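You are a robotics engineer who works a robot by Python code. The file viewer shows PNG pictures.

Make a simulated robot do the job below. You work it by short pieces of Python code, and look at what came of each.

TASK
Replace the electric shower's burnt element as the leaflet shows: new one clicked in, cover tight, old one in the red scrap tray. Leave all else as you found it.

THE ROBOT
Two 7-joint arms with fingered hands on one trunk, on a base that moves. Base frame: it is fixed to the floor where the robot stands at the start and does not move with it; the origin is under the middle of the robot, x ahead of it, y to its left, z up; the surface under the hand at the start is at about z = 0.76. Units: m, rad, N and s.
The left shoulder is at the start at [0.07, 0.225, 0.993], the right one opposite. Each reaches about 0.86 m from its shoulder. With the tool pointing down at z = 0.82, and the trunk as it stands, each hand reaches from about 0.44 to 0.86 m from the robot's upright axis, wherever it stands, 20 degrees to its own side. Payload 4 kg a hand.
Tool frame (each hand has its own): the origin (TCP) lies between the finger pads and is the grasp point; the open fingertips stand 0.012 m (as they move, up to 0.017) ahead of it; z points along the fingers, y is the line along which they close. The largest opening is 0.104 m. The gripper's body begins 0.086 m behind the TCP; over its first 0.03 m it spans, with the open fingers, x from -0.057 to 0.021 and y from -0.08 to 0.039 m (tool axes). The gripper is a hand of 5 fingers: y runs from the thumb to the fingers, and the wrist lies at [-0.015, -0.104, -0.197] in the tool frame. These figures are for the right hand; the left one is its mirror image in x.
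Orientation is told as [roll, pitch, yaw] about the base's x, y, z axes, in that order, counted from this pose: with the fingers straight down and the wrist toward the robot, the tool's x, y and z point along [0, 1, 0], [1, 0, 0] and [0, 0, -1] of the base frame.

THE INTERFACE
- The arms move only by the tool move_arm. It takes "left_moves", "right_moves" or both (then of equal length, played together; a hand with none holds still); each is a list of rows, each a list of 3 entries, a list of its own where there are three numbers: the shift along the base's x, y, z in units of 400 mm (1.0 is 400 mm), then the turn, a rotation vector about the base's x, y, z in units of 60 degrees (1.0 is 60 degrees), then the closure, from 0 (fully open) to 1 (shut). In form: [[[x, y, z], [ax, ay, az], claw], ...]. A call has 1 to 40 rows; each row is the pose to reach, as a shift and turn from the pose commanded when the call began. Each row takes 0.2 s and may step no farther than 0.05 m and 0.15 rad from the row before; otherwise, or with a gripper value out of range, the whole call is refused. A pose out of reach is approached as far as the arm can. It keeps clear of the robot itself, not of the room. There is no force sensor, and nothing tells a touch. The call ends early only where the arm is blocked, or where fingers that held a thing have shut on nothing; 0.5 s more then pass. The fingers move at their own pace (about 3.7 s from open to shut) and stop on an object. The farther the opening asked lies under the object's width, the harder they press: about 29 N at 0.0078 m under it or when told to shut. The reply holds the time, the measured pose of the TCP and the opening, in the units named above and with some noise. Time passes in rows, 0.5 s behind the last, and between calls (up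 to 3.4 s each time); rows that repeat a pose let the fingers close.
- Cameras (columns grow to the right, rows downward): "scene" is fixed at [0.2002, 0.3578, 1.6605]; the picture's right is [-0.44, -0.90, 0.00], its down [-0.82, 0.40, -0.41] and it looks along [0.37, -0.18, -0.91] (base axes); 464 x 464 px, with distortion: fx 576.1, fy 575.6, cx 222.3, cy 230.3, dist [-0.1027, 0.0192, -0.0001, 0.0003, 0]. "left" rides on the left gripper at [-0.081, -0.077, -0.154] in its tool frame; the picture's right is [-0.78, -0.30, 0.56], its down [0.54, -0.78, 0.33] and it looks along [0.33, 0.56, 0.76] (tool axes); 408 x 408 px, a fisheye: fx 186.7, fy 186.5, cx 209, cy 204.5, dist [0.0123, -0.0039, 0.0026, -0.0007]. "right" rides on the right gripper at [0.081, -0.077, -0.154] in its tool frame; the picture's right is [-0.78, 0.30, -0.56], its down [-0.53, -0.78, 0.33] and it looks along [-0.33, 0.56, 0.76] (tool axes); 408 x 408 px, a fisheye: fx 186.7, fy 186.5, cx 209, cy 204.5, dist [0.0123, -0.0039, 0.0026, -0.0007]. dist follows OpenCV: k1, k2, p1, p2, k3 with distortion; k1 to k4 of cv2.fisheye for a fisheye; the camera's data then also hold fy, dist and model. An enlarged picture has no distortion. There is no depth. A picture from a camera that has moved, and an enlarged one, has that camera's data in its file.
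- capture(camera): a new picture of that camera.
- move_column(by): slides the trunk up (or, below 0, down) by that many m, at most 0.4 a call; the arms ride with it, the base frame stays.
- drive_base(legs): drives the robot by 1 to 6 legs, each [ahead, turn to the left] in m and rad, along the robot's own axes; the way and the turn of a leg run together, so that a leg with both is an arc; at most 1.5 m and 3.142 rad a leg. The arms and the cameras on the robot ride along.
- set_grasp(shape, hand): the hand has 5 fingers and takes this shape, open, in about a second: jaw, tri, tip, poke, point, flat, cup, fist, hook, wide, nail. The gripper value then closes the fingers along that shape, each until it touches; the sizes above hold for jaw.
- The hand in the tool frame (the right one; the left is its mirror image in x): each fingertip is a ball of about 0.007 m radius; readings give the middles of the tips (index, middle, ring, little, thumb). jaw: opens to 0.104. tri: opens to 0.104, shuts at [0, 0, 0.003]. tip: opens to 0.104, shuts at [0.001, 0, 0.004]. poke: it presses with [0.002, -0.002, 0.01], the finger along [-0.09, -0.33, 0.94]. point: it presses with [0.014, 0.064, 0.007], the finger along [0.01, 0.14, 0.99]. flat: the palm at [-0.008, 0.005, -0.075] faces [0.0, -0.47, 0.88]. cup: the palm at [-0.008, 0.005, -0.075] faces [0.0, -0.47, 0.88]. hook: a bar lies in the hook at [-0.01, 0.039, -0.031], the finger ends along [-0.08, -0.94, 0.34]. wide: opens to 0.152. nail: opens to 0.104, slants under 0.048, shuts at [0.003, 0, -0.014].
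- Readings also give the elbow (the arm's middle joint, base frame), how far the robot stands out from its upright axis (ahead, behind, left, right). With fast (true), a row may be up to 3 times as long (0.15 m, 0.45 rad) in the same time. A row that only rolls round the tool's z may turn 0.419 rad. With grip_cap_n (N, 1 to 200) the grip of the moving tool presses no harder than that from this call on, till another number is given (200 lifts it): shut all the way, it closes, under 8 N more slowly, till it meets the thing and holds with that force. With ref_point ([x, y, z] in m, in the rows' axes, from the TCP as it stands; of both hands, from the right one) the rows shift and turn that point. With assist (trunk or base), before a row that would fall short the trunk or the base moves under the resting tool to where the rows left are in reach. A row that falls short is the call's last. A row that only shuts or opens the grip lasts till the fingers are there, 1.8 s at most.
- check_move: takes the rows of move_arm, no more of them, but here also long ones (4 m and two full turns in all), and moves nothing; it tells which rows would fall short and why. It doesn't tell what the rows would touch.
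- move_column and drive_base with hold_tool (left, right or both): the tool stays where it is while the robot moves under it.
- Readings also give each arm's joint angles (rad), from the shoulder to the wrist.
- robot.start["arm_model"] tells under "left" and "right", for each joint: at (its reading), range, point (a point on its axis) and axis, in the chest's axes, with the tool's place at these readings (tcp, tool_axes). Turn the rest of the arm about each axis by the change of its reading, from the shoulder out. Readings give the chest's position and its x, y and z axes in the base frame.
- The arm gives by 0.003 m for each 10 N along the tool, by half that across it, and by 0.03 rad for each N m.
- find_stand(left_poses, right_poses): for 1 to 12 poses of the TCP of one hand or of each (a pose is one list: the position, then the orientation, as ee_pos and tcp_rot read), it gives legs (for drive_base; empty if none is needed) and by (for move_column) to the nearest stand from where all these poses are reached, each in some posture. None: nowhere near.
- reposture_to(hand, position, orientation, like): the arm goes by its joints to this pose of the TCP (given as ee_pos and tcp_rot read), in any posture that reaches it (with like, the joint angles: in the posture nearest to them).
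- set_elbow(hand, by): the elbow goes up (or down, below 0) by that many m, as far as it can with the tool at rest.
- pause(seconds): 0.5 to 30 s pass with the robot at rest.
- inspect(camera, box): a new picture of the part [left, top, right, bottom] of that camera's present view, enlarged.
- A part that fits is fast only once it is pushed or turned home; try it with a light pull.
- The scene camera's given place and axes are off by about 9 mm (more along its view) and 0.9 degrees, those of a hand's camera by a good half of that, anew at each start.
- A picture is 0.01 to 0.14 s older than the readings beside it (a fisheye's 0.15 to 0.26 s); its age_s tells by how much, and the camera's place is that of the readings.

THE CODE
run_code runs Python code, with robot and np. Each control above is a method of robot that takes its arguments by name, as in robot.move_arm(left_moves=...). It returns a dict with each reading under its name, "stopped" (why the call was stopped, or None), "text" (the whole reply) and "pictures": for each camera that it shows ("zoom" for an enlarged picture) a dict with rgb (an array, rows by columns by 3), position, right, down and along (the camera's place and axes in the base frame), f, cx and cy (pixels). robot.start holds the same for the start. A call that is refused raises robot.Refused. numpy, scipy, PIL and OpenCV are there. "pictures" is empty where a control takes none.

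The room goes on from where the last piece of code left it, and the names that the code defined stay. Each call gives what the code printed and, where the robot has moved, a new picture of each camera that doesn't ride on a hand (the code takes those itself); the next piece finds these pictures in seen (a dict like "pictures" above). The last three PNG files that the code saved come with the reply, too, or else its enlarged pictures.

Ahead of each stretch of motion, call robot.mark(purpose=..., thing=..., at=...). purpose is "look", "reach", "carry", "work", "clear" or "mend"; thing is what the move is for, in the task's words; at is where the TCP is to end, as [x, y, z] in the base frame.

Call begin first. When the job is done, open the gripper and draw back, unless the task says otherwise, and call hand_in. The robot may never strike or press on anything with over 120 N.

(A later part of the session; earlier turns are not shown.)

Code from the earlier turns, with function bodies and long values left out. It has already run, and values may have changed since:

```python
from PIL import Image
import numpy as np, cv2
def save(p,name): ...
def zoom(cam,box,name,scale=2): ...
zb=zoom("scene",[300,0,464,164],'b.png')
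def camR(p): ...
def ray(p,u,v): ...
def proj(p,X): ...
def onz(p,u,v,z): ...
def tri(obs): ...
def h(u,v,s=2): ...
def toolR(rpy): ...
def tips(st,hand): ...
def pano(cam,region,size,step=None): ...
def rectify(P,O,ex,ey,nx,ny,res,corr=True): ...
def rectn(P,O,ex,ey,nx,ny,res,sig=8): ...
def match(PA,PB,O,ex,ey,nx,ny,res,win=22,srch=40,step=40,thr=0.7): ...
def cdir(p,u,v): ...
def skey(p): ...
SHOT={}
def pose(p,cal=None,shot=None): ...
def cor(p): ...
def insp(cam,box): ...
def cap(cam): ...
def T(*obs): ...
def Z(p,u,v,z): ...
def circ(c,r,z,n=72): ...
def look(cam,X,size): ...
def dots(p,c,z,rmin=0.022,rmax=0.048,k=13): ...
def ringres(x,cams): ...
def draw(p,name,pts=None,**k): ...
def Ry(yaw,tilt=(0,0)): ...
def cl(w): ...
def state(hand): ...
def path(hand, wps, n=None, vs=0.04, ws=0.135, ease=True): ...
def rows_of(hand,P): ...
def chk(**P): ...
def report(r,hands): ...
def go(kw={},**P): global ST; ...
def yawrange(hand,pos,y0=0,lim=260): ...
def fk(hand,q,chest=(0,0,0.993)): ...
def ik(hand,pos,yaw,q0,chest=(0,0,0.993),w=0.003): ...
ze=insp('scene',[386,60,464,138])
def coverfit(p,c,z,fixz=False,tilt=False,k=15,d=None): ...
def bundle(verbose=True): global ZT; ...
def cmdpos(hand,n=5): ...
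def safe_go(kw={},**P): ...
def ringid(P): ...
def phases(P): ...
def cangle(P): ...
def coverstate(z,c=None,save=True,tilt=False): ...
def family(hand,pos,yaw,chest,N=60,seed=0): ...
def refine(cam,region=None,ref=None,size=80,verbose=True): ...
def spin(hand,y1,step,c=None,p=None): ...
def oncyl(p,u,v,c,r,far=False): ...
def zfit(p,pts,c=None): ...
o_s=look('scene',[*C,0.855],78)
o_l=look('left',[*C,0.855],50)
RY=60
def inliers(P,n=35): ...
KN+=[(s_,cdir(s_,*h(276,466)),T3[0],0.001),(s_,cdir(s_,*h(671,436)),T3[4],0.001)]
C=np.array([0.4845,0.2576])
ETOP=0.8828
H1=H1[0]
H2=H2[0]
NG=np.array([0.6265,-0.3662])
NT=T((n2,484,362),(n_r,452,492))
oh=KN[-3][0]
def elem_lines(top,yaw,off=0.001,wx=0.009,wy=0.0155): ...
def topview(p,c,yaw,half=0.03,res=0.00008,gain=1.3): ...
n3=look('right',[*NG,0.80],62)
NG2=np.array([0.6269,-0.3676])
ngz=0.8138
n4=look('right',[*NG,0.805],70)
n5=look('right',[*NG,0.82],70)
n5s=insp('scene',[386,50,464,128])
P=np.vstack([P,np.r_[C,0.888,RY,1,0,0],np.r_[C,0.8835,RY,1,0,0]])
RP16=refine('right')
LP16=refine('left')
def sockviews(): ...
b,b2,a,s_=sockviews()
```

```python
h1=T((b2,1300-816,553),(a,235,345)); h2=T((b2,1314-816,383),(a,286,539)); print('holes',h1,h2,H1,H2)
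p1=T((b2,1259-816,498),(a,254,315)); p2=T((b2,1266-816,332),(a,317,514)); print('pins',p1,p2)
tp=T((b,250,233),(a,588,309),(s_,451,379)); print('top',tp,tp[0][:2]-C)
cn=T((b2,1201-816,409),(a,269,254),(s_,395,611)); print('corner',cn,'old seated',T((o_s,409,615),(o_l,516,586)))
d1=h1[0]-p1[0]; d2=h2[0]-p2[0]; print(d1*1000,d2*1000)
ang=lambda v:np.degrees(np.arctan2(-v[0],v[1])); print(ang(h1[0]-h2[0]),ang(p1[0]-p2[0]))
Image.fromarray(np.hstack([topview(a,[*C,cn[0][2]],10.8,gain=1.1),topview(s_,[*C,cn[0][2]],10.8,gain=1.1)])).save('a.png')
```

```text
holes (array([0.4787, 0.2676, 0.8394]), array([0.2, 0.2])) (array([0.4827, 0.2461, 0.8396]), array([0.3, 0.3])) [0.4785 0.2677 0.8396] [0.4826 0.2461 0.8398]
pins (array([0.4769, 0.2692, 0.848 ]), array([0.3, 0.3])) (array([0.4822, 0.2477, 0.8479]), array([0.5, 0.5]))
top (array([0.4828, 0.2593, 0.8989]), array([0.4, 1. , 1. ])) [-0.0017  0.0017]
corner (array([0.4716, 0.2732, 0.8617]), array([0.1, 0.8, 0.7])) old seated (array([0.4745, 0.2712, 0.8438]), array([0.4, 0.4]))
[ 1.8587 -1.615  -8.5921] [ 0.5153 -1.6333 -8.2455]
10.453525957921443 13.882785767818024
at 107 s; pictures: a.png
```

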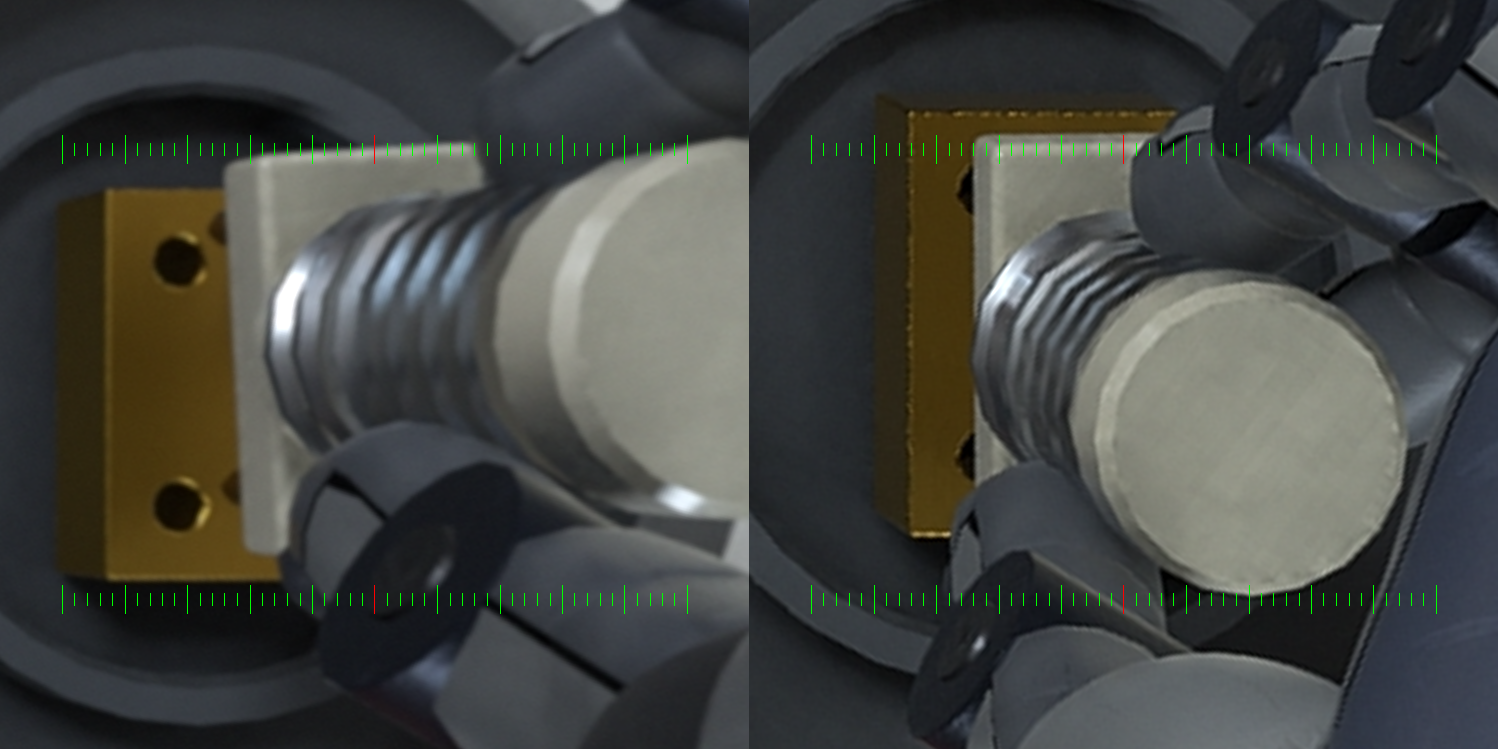

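```python
print(a['age_s'],b['age_s'],s_['age_s'])
def inherit(p,ref):
    pose(p); SHOT.setdefault(p['_k'],SHOT[ref['_k']].copy())
r=robot.pause(seconds=0.5); ST=r; report(r,['right'])
inherit(cap('left'),LP16[0]); inherit(cap('right'),RP16[0])
b,b2,a,s_=sockviews(); print(a['age_s'],b['age_s'],s_['age_s'])
Image.fromarray(np.hstack([topview(a,[*C,cn[0][2]],10.8,gain=1.1),topview(s_,[*C,cn[0][2]],10.8,gain=1.1)])).save('c.png')
```

```text
0.222 0.174 0.065
right pos [0.4855, 0.2574, 0.8841] err mm [ 1.  -0.2  0.6] yaw 60.0 rot err deg [0.01 0.13 0.1 ] w 0.0131
   tips [[0.01, 0.0134, 0.0038], [-0.0077, 0.0135, 0.004], [-0.0255, -0.0045, -0.066], [-0.0368, -0.0066, -0.0718], [0.0017, -0.0158, 0.0032]]
   q [1.553, -0.18, -1.581, 1.279, 1.265, -0.974, 0.503] elbow [0.3908, -0.1476, 1.0855]
t 107.3 stopped None chest [0.001, 0.0001, 1.0926]
0.196 0.182 0.107
at 107 s; pictures: scene, a.png, b.png, c.png
```

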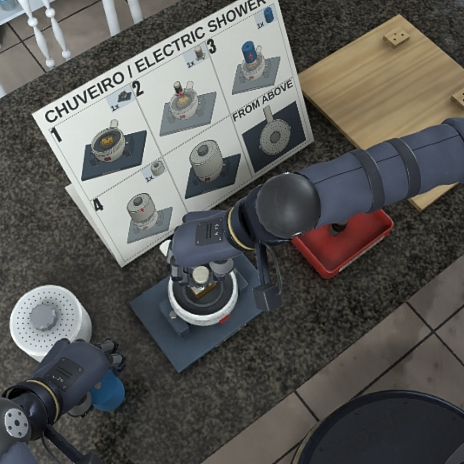

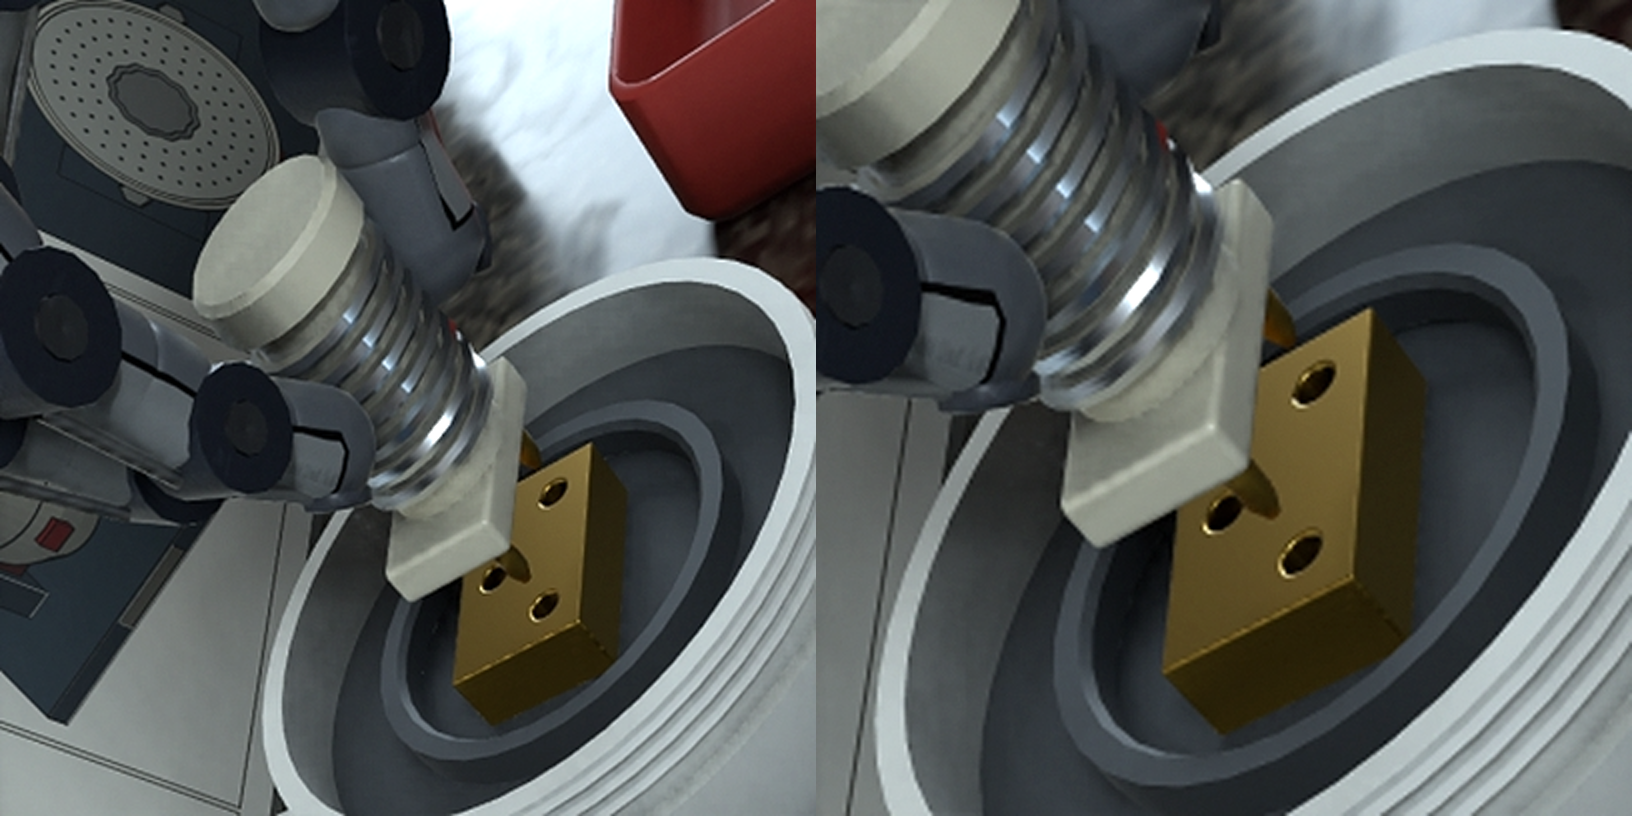

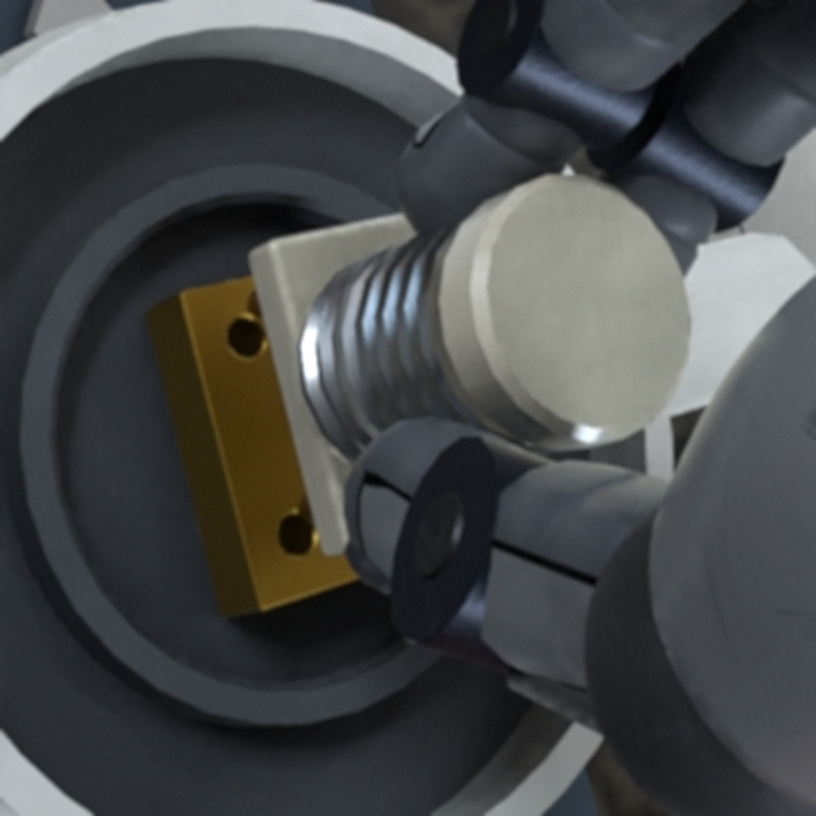

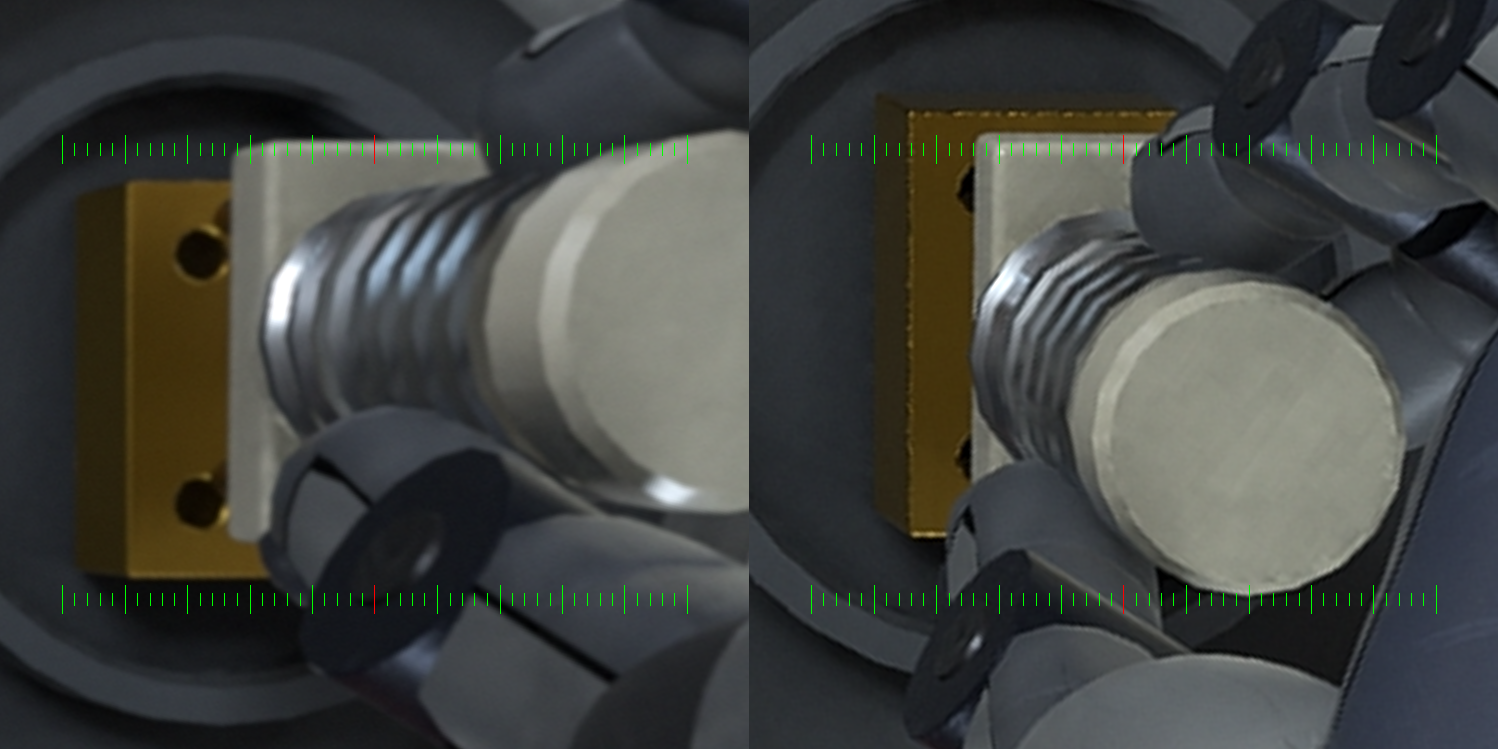

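```python
RP17=refine('right')
h1=T((b2,1300-816,553),(a,248,336)); h2=T((b2,1314-816,383),(a,299,534)); print('holes',h1,h2,H1,H2)
p1=T((b2,1271-816,512),(a,257,303)); p2=T((b2,1286-816,343),(a,306,506)); print('pins',p1,p2)
tp=T((b,265,239),(a,580,305),(s_,451,381)); print('top',tp,tp[0][:2]-C)
cn=T((b2,1214-816,423),(a,271,243),(s_,394,611)); print('corner',cn)
d1=h1[0]-p1[0]; d2=h2[0]-p2[0]; print(d1*1000,d2*1000,ang(p1[0]-p2[0]))
L=elem_lines(tp[0],10.3)
Image.fromarray(np.hstack([draw(b,None,gain=1.1,lines=L),draw(a,None,gain=1.1,lines=L)])).save('a.png'); draw(s_,'b.png',lines=L)
```

```text
right shot corr (mm, mrad) [-1.5 -0.5  0.1 -0.5 -0.4 -1.4] n 100 median mm 0.1
holes (array([0.4787, 0.2675, 0.8395]), array([0.2, 0.2])) (array([0.4827, 0.2458, 0.8395]), array([0.2, 0.2])) [0.4785 0.2677 0.8396] [0.4826 0.2461 0.8398]
pins (array([0.4763, 0.2697, 0.8467]), array([0.3, 0.3])) (array([0.4803, 0.2481, 0.8463]), array([0.1, 0.1]))
top (array([0.4822, 0.259 , 0.897 ]), array([0.1, 0.1, 0.1])) [-0.0023  0.0014]
corner (array([0.4715, 0.2733, 0.8601]), array([0.3, 0.2, 0.2]))
[ 2.3708 -2.1767 -7.185 ] [ 2.3868 -2.3175 -6.8322] 10.563390177078096
at 107 s; pictures: a.png, b.png
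```

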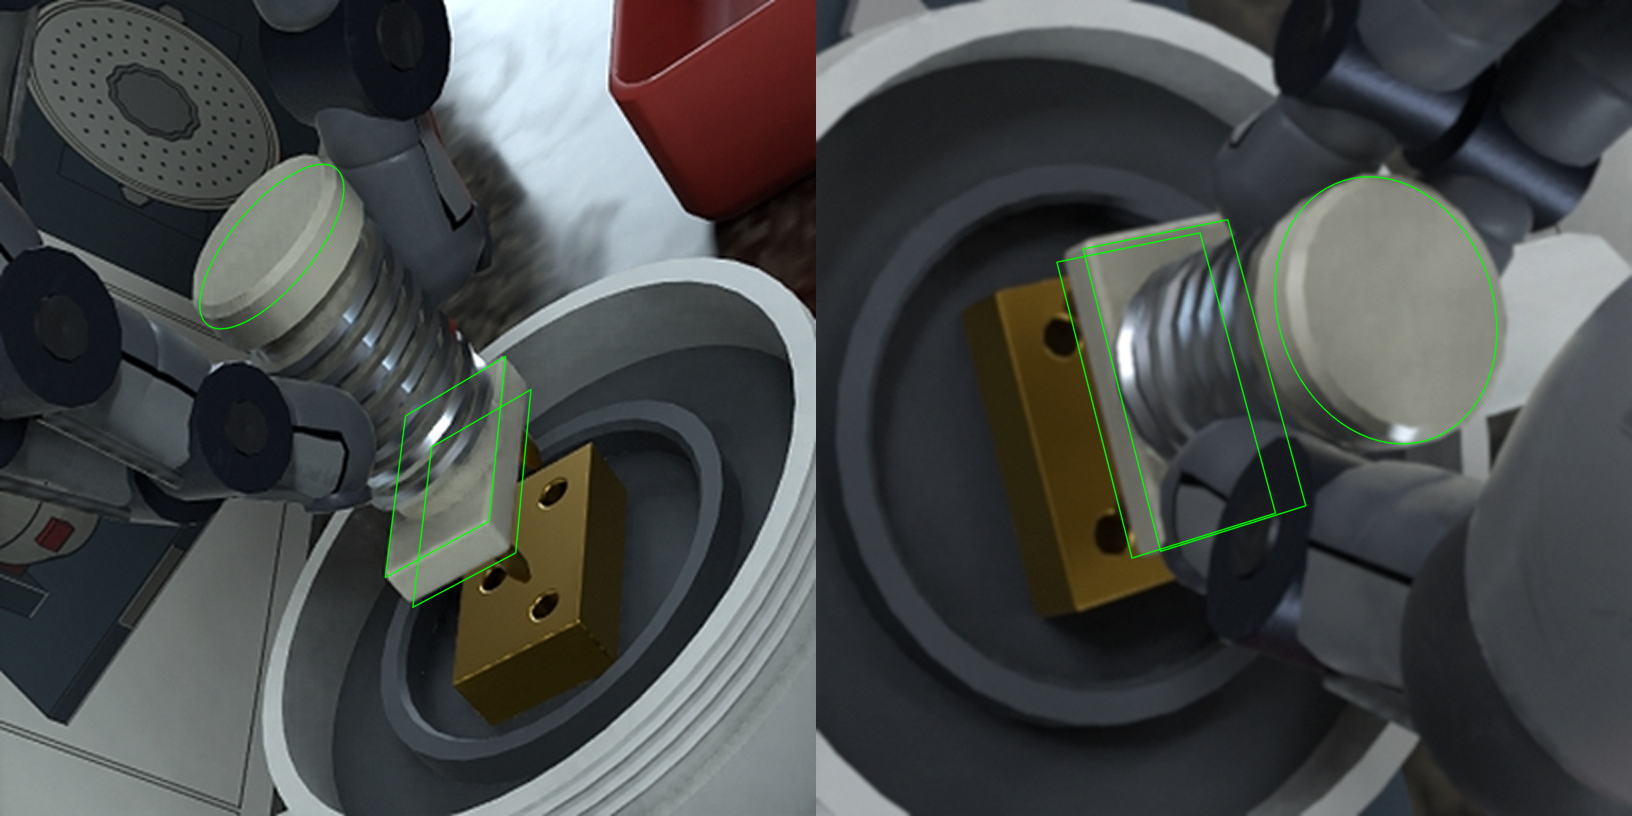

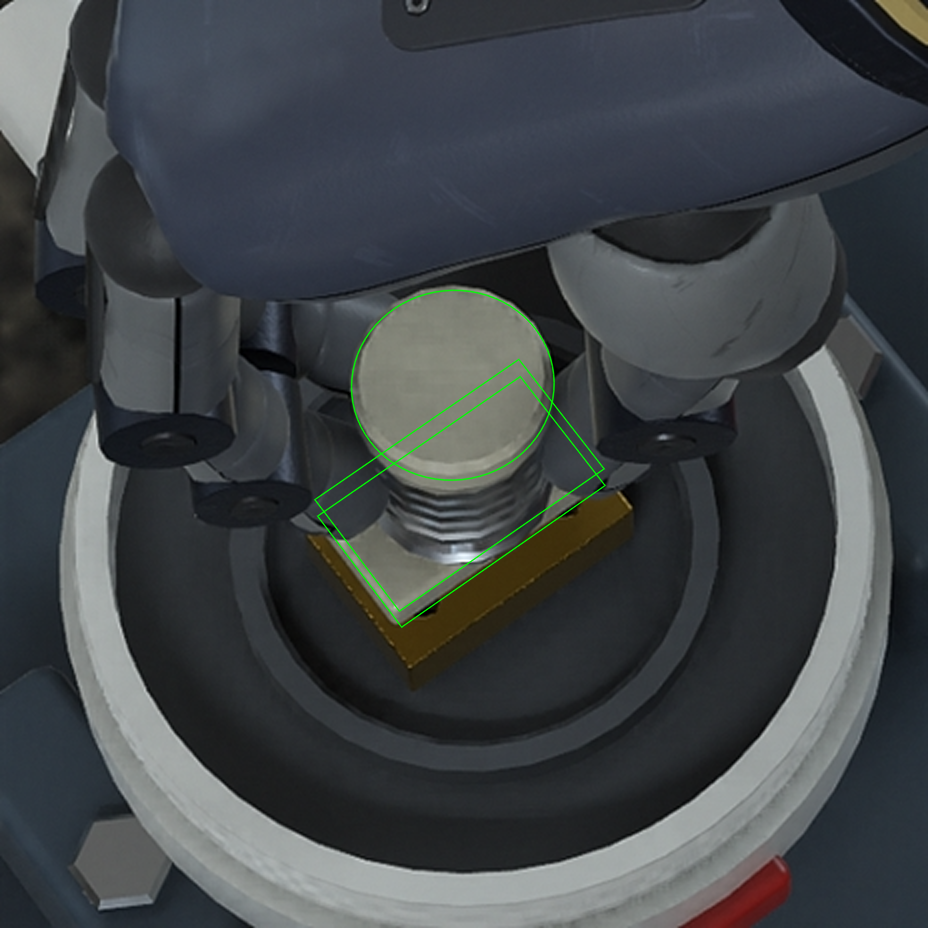

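```python
IG=C+[0.0024,-0.0021]
robot.mark(purpose='carry',thing="new element: pins over the holes",at=[float(IG[0]),float(IG[1]),0.878])
safe_go(right=np.array([np.r_[IG,0.8812,RY,1,0,0],np.r_[IG,0.8784,RY,1,0,0]]))
r=robot.pause(seconds=0.5); ST=r; report(r,['right'])
inherit(cap('left'),LP16[0]); RP18=refine('right')
b,b2,a,s_=sockviews()
```

```text
right pos [0.487, 0.2567, 0.8782] err mm [ 0.1  1.2 -0.2] yaw 60.0 rot err deg [0.01 0.13 0.1 ] w 0.0131
   tips [[0.01, 0.0134, 0.0038], [-0.0077, 0.0135, 0.004], [-0.0255, -0.0045, -0.066], [-0.0368, -0.0066, -0.0718], [0.0017, -0.0158, 0.0032]]
   q [1.543, -0.176, -1.587, 1.272, 1.26, -0.965, 0.492] elbow [0.393, -0.1499, 1.0809]
t 108.0 stopped None chest [0.001, 0.0001, 1.0926]
{"right joints allow a turn about the tool's z of": [0.873, -0.873]}
right pos [0.4868, 0.2568, 0.8783] err mm [-0.1  1.3 -0.1] yaw 60.0 rot err deg [0.01 0.13 0.1 ] w 0.0131
   tips [[0.01, 0.0134, 0.0038], [-0.0077, 0.0135, 0.004], [-0.0255, -0.0045, -0.066], [-0.0368, -0.0066, -0.0718], [0.0005, -0.0156, 0.003]]
   q [1.543, -0.176, -1.587, 1.274, 1.26, -0.965, 0.494] elbow [0.3912, -0.146, 1.0828]
t 108.5 stopped None chest [0.001, 0.0001, 1.0926]
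right shot corr (mm, mrad) [-0.2 -0.4  1.1  0.  -0.  -0.1] n 100 median mm 0.1
at 109 s; pictures: scene, a.png, b.png, c.png
```

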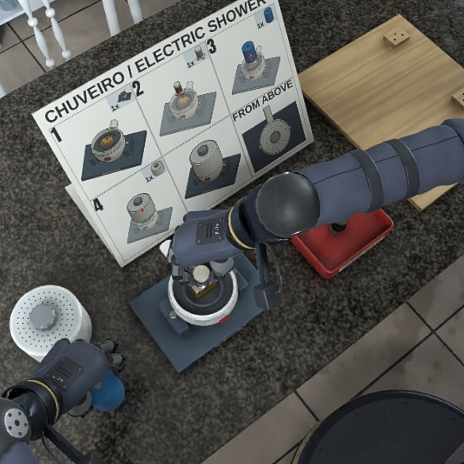

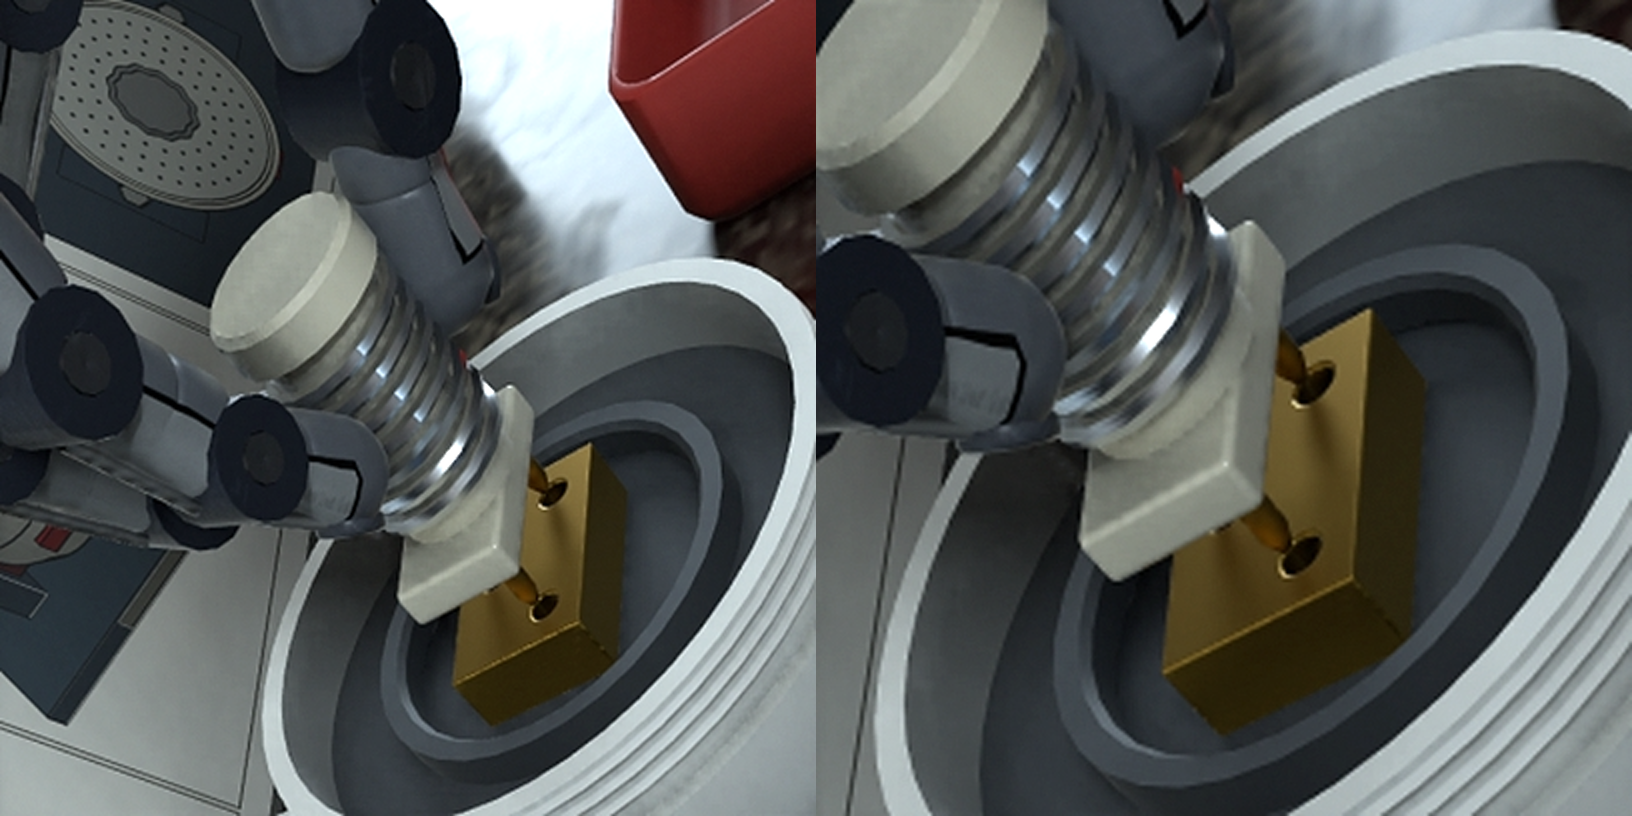

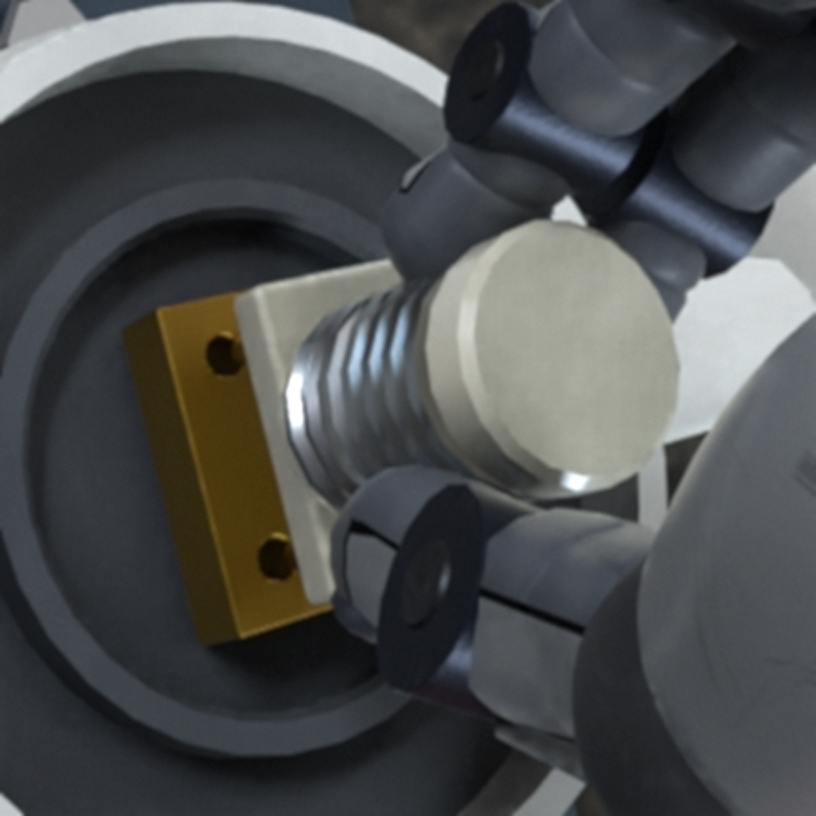

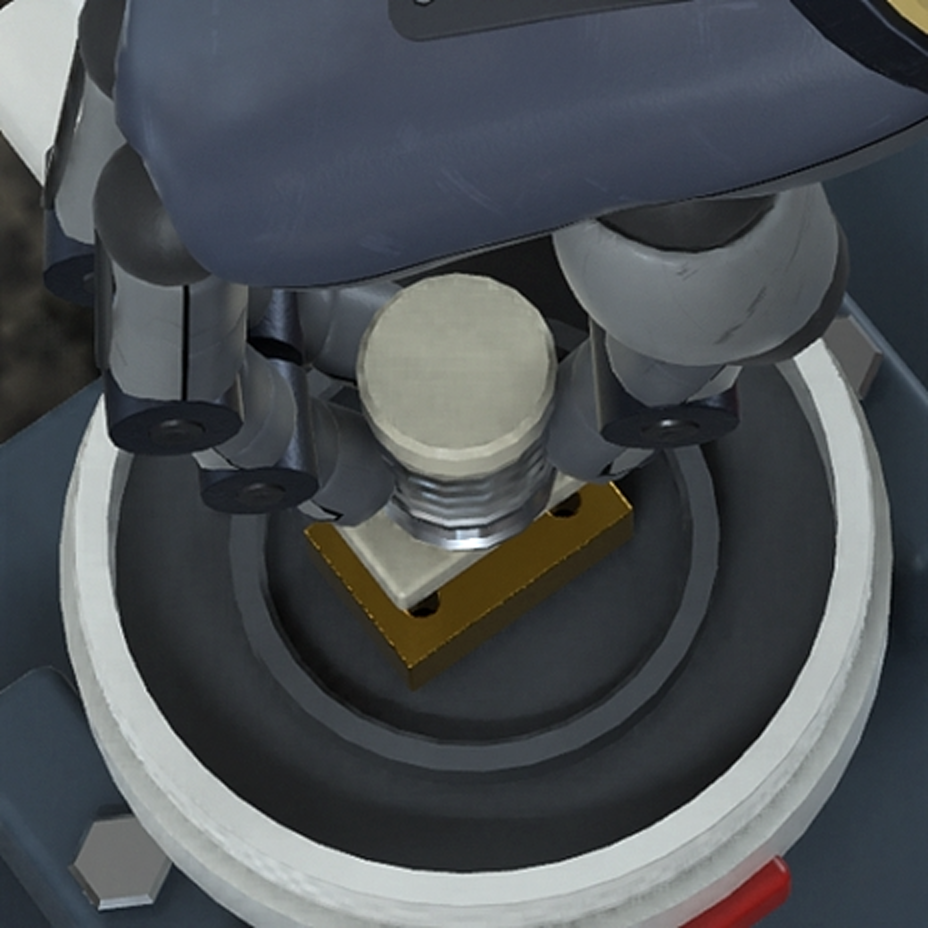

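```python
p1=T((b2,1281-816,544),(a,236,354)); p2=T((b2,1297-816,375),(a,288,557)); print('pins',p1,p2,h1[0]-p1[0],h2[0]-p2[0])
tp=T((b,280,273),(a,568,356),(s_,456,367)); print('top',tp,tp[0][:2]-C)
dd=((h1[0]-p1[0])+(h2[0]-p2[0]))/2
assert np.linalg.norm(dd[:2])<0.0012
IG=IG+dd[:2]*0.8; zseat=0.8784-(tp[0][2]-ETOP); print(IG,zseat)
robot.mark(purpose='work',thing="new element: press in until it clicks",at=[float(IG[0]),float(IG[1]),float(zseat)])
safe_go(right=np.array([np.r_[IG,z,RY,1,0,0] for z in np.linspace(0.8784,zseat-0.001,7)[1:]]))
inherit(cap('left'),LP16[0]); RP19=refine('right')
b,b2,a,s_=sockviews()
L=elem_lines([*C,ETOP],10.8)
Image.fromarray(np.hstack([draw(b,None,gain=1.2,lines=[circ(C,0.0115,ETOP)]),draw(b2,None,gain=1.2)])).save('a.png')
```

```text
pins (array([0.4793, 0.2675, 0.841 ]), array([0.2, 0.2])) (array([0.4832, 0.246 , 0.841 ]), array([0.2, 0.2])) [-0.0007  0.     -0.0015] [-0.0005 -0.0002 -0.0015]
top (array([0.4857, 0.2569, 0.8911]), array([0.1, 0.2, 0.2])) [ 0.0012 -0.0007]
[0.4864 0.2554] 0.8700755668655948
right pos [0.4856, 0.2555, 0.8701] err mm [-0.8  0.1  1. ] yaw 60.0 rot err deg [0.11 0.07 0.1 ] w 0.0131
   tips [[0.01, 0.0134, 0.0038], [-0.0077, 0.0135, 0.004], [-0.0255, -0.0045, -0.066], [-0.0368, -0.0066, -0.0718], [0.0005, -0.0156, 0.003]]
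   q [1.529, -0.175, -1.595, 1.278, 1.244, -0.956, 0.501] elbow [0.3927, -0.148, 1.0787]
t 110.0 stopped None chest [0.0009, 0.0001, 1.0926]
{"right joints allow a turn about the tool's z of": [0.873, -0.873]}
right shot corr (mm, mrad) [-0.8  0.7  1.5 -3.1  0.2  0.6] n 98 median mm 0.1
at 110 s; pictures: scene, b.png, c.png, a.png
```

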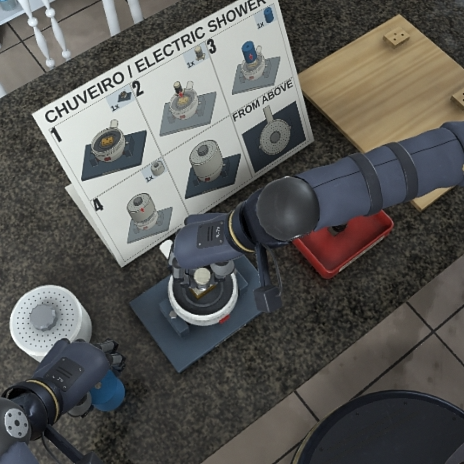

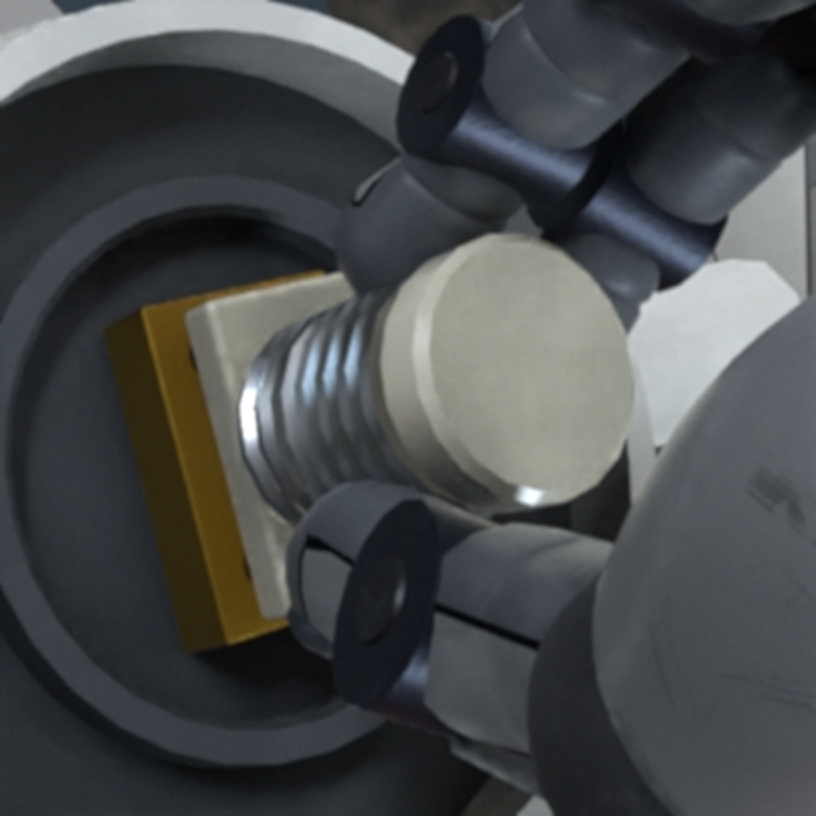

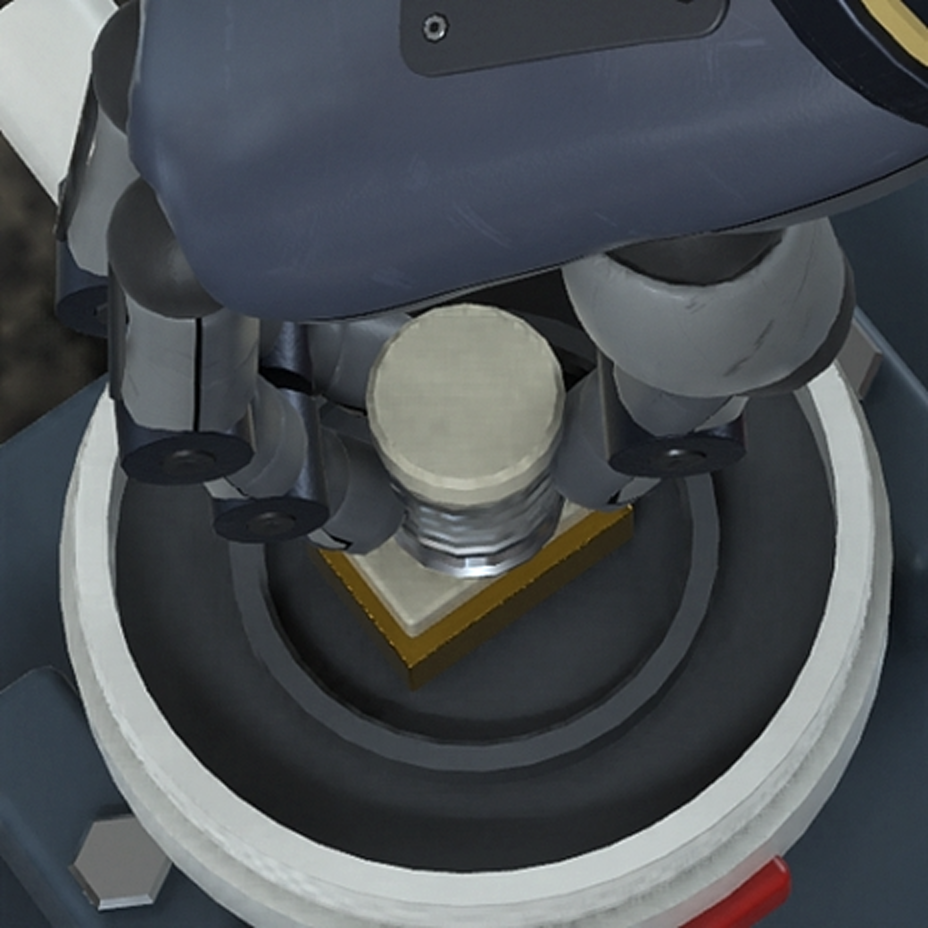

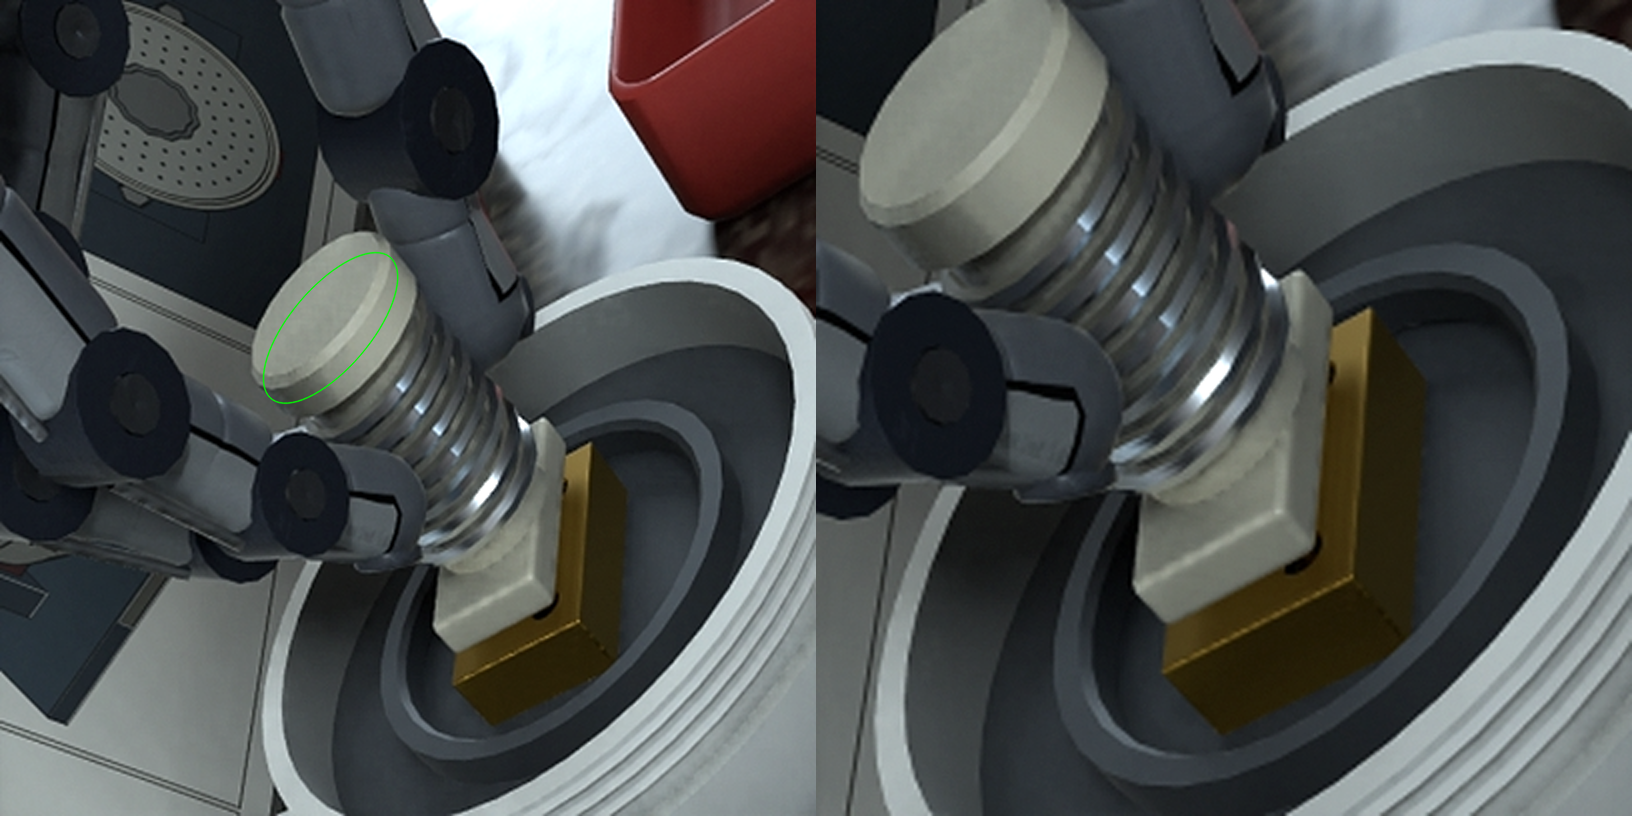

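```python
tp=T((b,320,312),(a,524,369),(s_,466,397)); print('top',tp,tp[0][:2]-C)
IG=IG-(tp[0][:2]-C)*0.7
robot.mark(purpose='work',thing="new element: press in until it clicks",at=[float(IG[0]),float(IG[1]),float(zseat)])
safe_go(right=np.array([np.r_[IG,zseat-d,RY,1,0,0] for d in (0.0025,0.004,0.0055,0.007)]))
r=robot.pause(seconds=0.5); ST=r; report(r,['right'])
inherit(cap('left'),LP16[0]); RP20=refine('right')
b,b2,a,s_=sockviews()
Image.fromarray(np.hstack([draw(b,None,gain=1.2,lines=[circ(C,0.0115,ETOP)]),draw(b2,None,gain=1.2)])).save('a.png')
```

```text
top (array([0.4845, 0.2568, 0.8847]), array([0.1, 0.4, 0.4])) [ 0.     -0.0008]
right pos [0.487, 0.2563, 0.8687] err mm [0.6 0.3 5.6] yaw 60.0 rot err deg [ 0.1  -0.06  0.16] w 0.0137
   tips [[0.01, 0.0134, 0.0038], [-0.0077, 0.0135, 0.004], [-0.0255, -0.0045, -0.066], [-0.0368, -0.0066, -0.0718], [0.0005, -0.0156, 0.003]]
   q [1.524, -0.178, -1.597, 1.272, 1.239, -0.951, 0.501] elbow [0.3911, -0.1483, 1.0756]
t 110.8 stopped None chest [-0.001, -0.0008, 1.0917]
{"right joints allow a turn about the tool's z of": [0.698, -0.873]}
right pos [0.487, 0.2563, 0.8687] err mm [0.6 0.3 5.6] yaw 60.0 rot err deg [ 0.15 -0.09  0.16] w 0.0137
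   tips [[0.01, 0.0134, 0.0038], [-0.0077, 0.0135, 0.004], [-0.0255, -0.0045, -0.066], [-0.0368, -0.0066, -0.0718], [0.0005, -0.0156, 0.003]]
   q [1.524, -0.178, -1.597, 1.272, 1.239, -0.951, 0.501] elbow [0.3911, -0.1483, 1.0756]
t 111.3 stopped None chest [-0.001, -0.0008, 1.0916]
right shot corr (mm, mrad) [-0.7 -0.2  0.6 -1.9 -0.1 -0.3] n 99 median mm 0.09
at 111 s; pictures: scene, b.png, c.png, a.png
```

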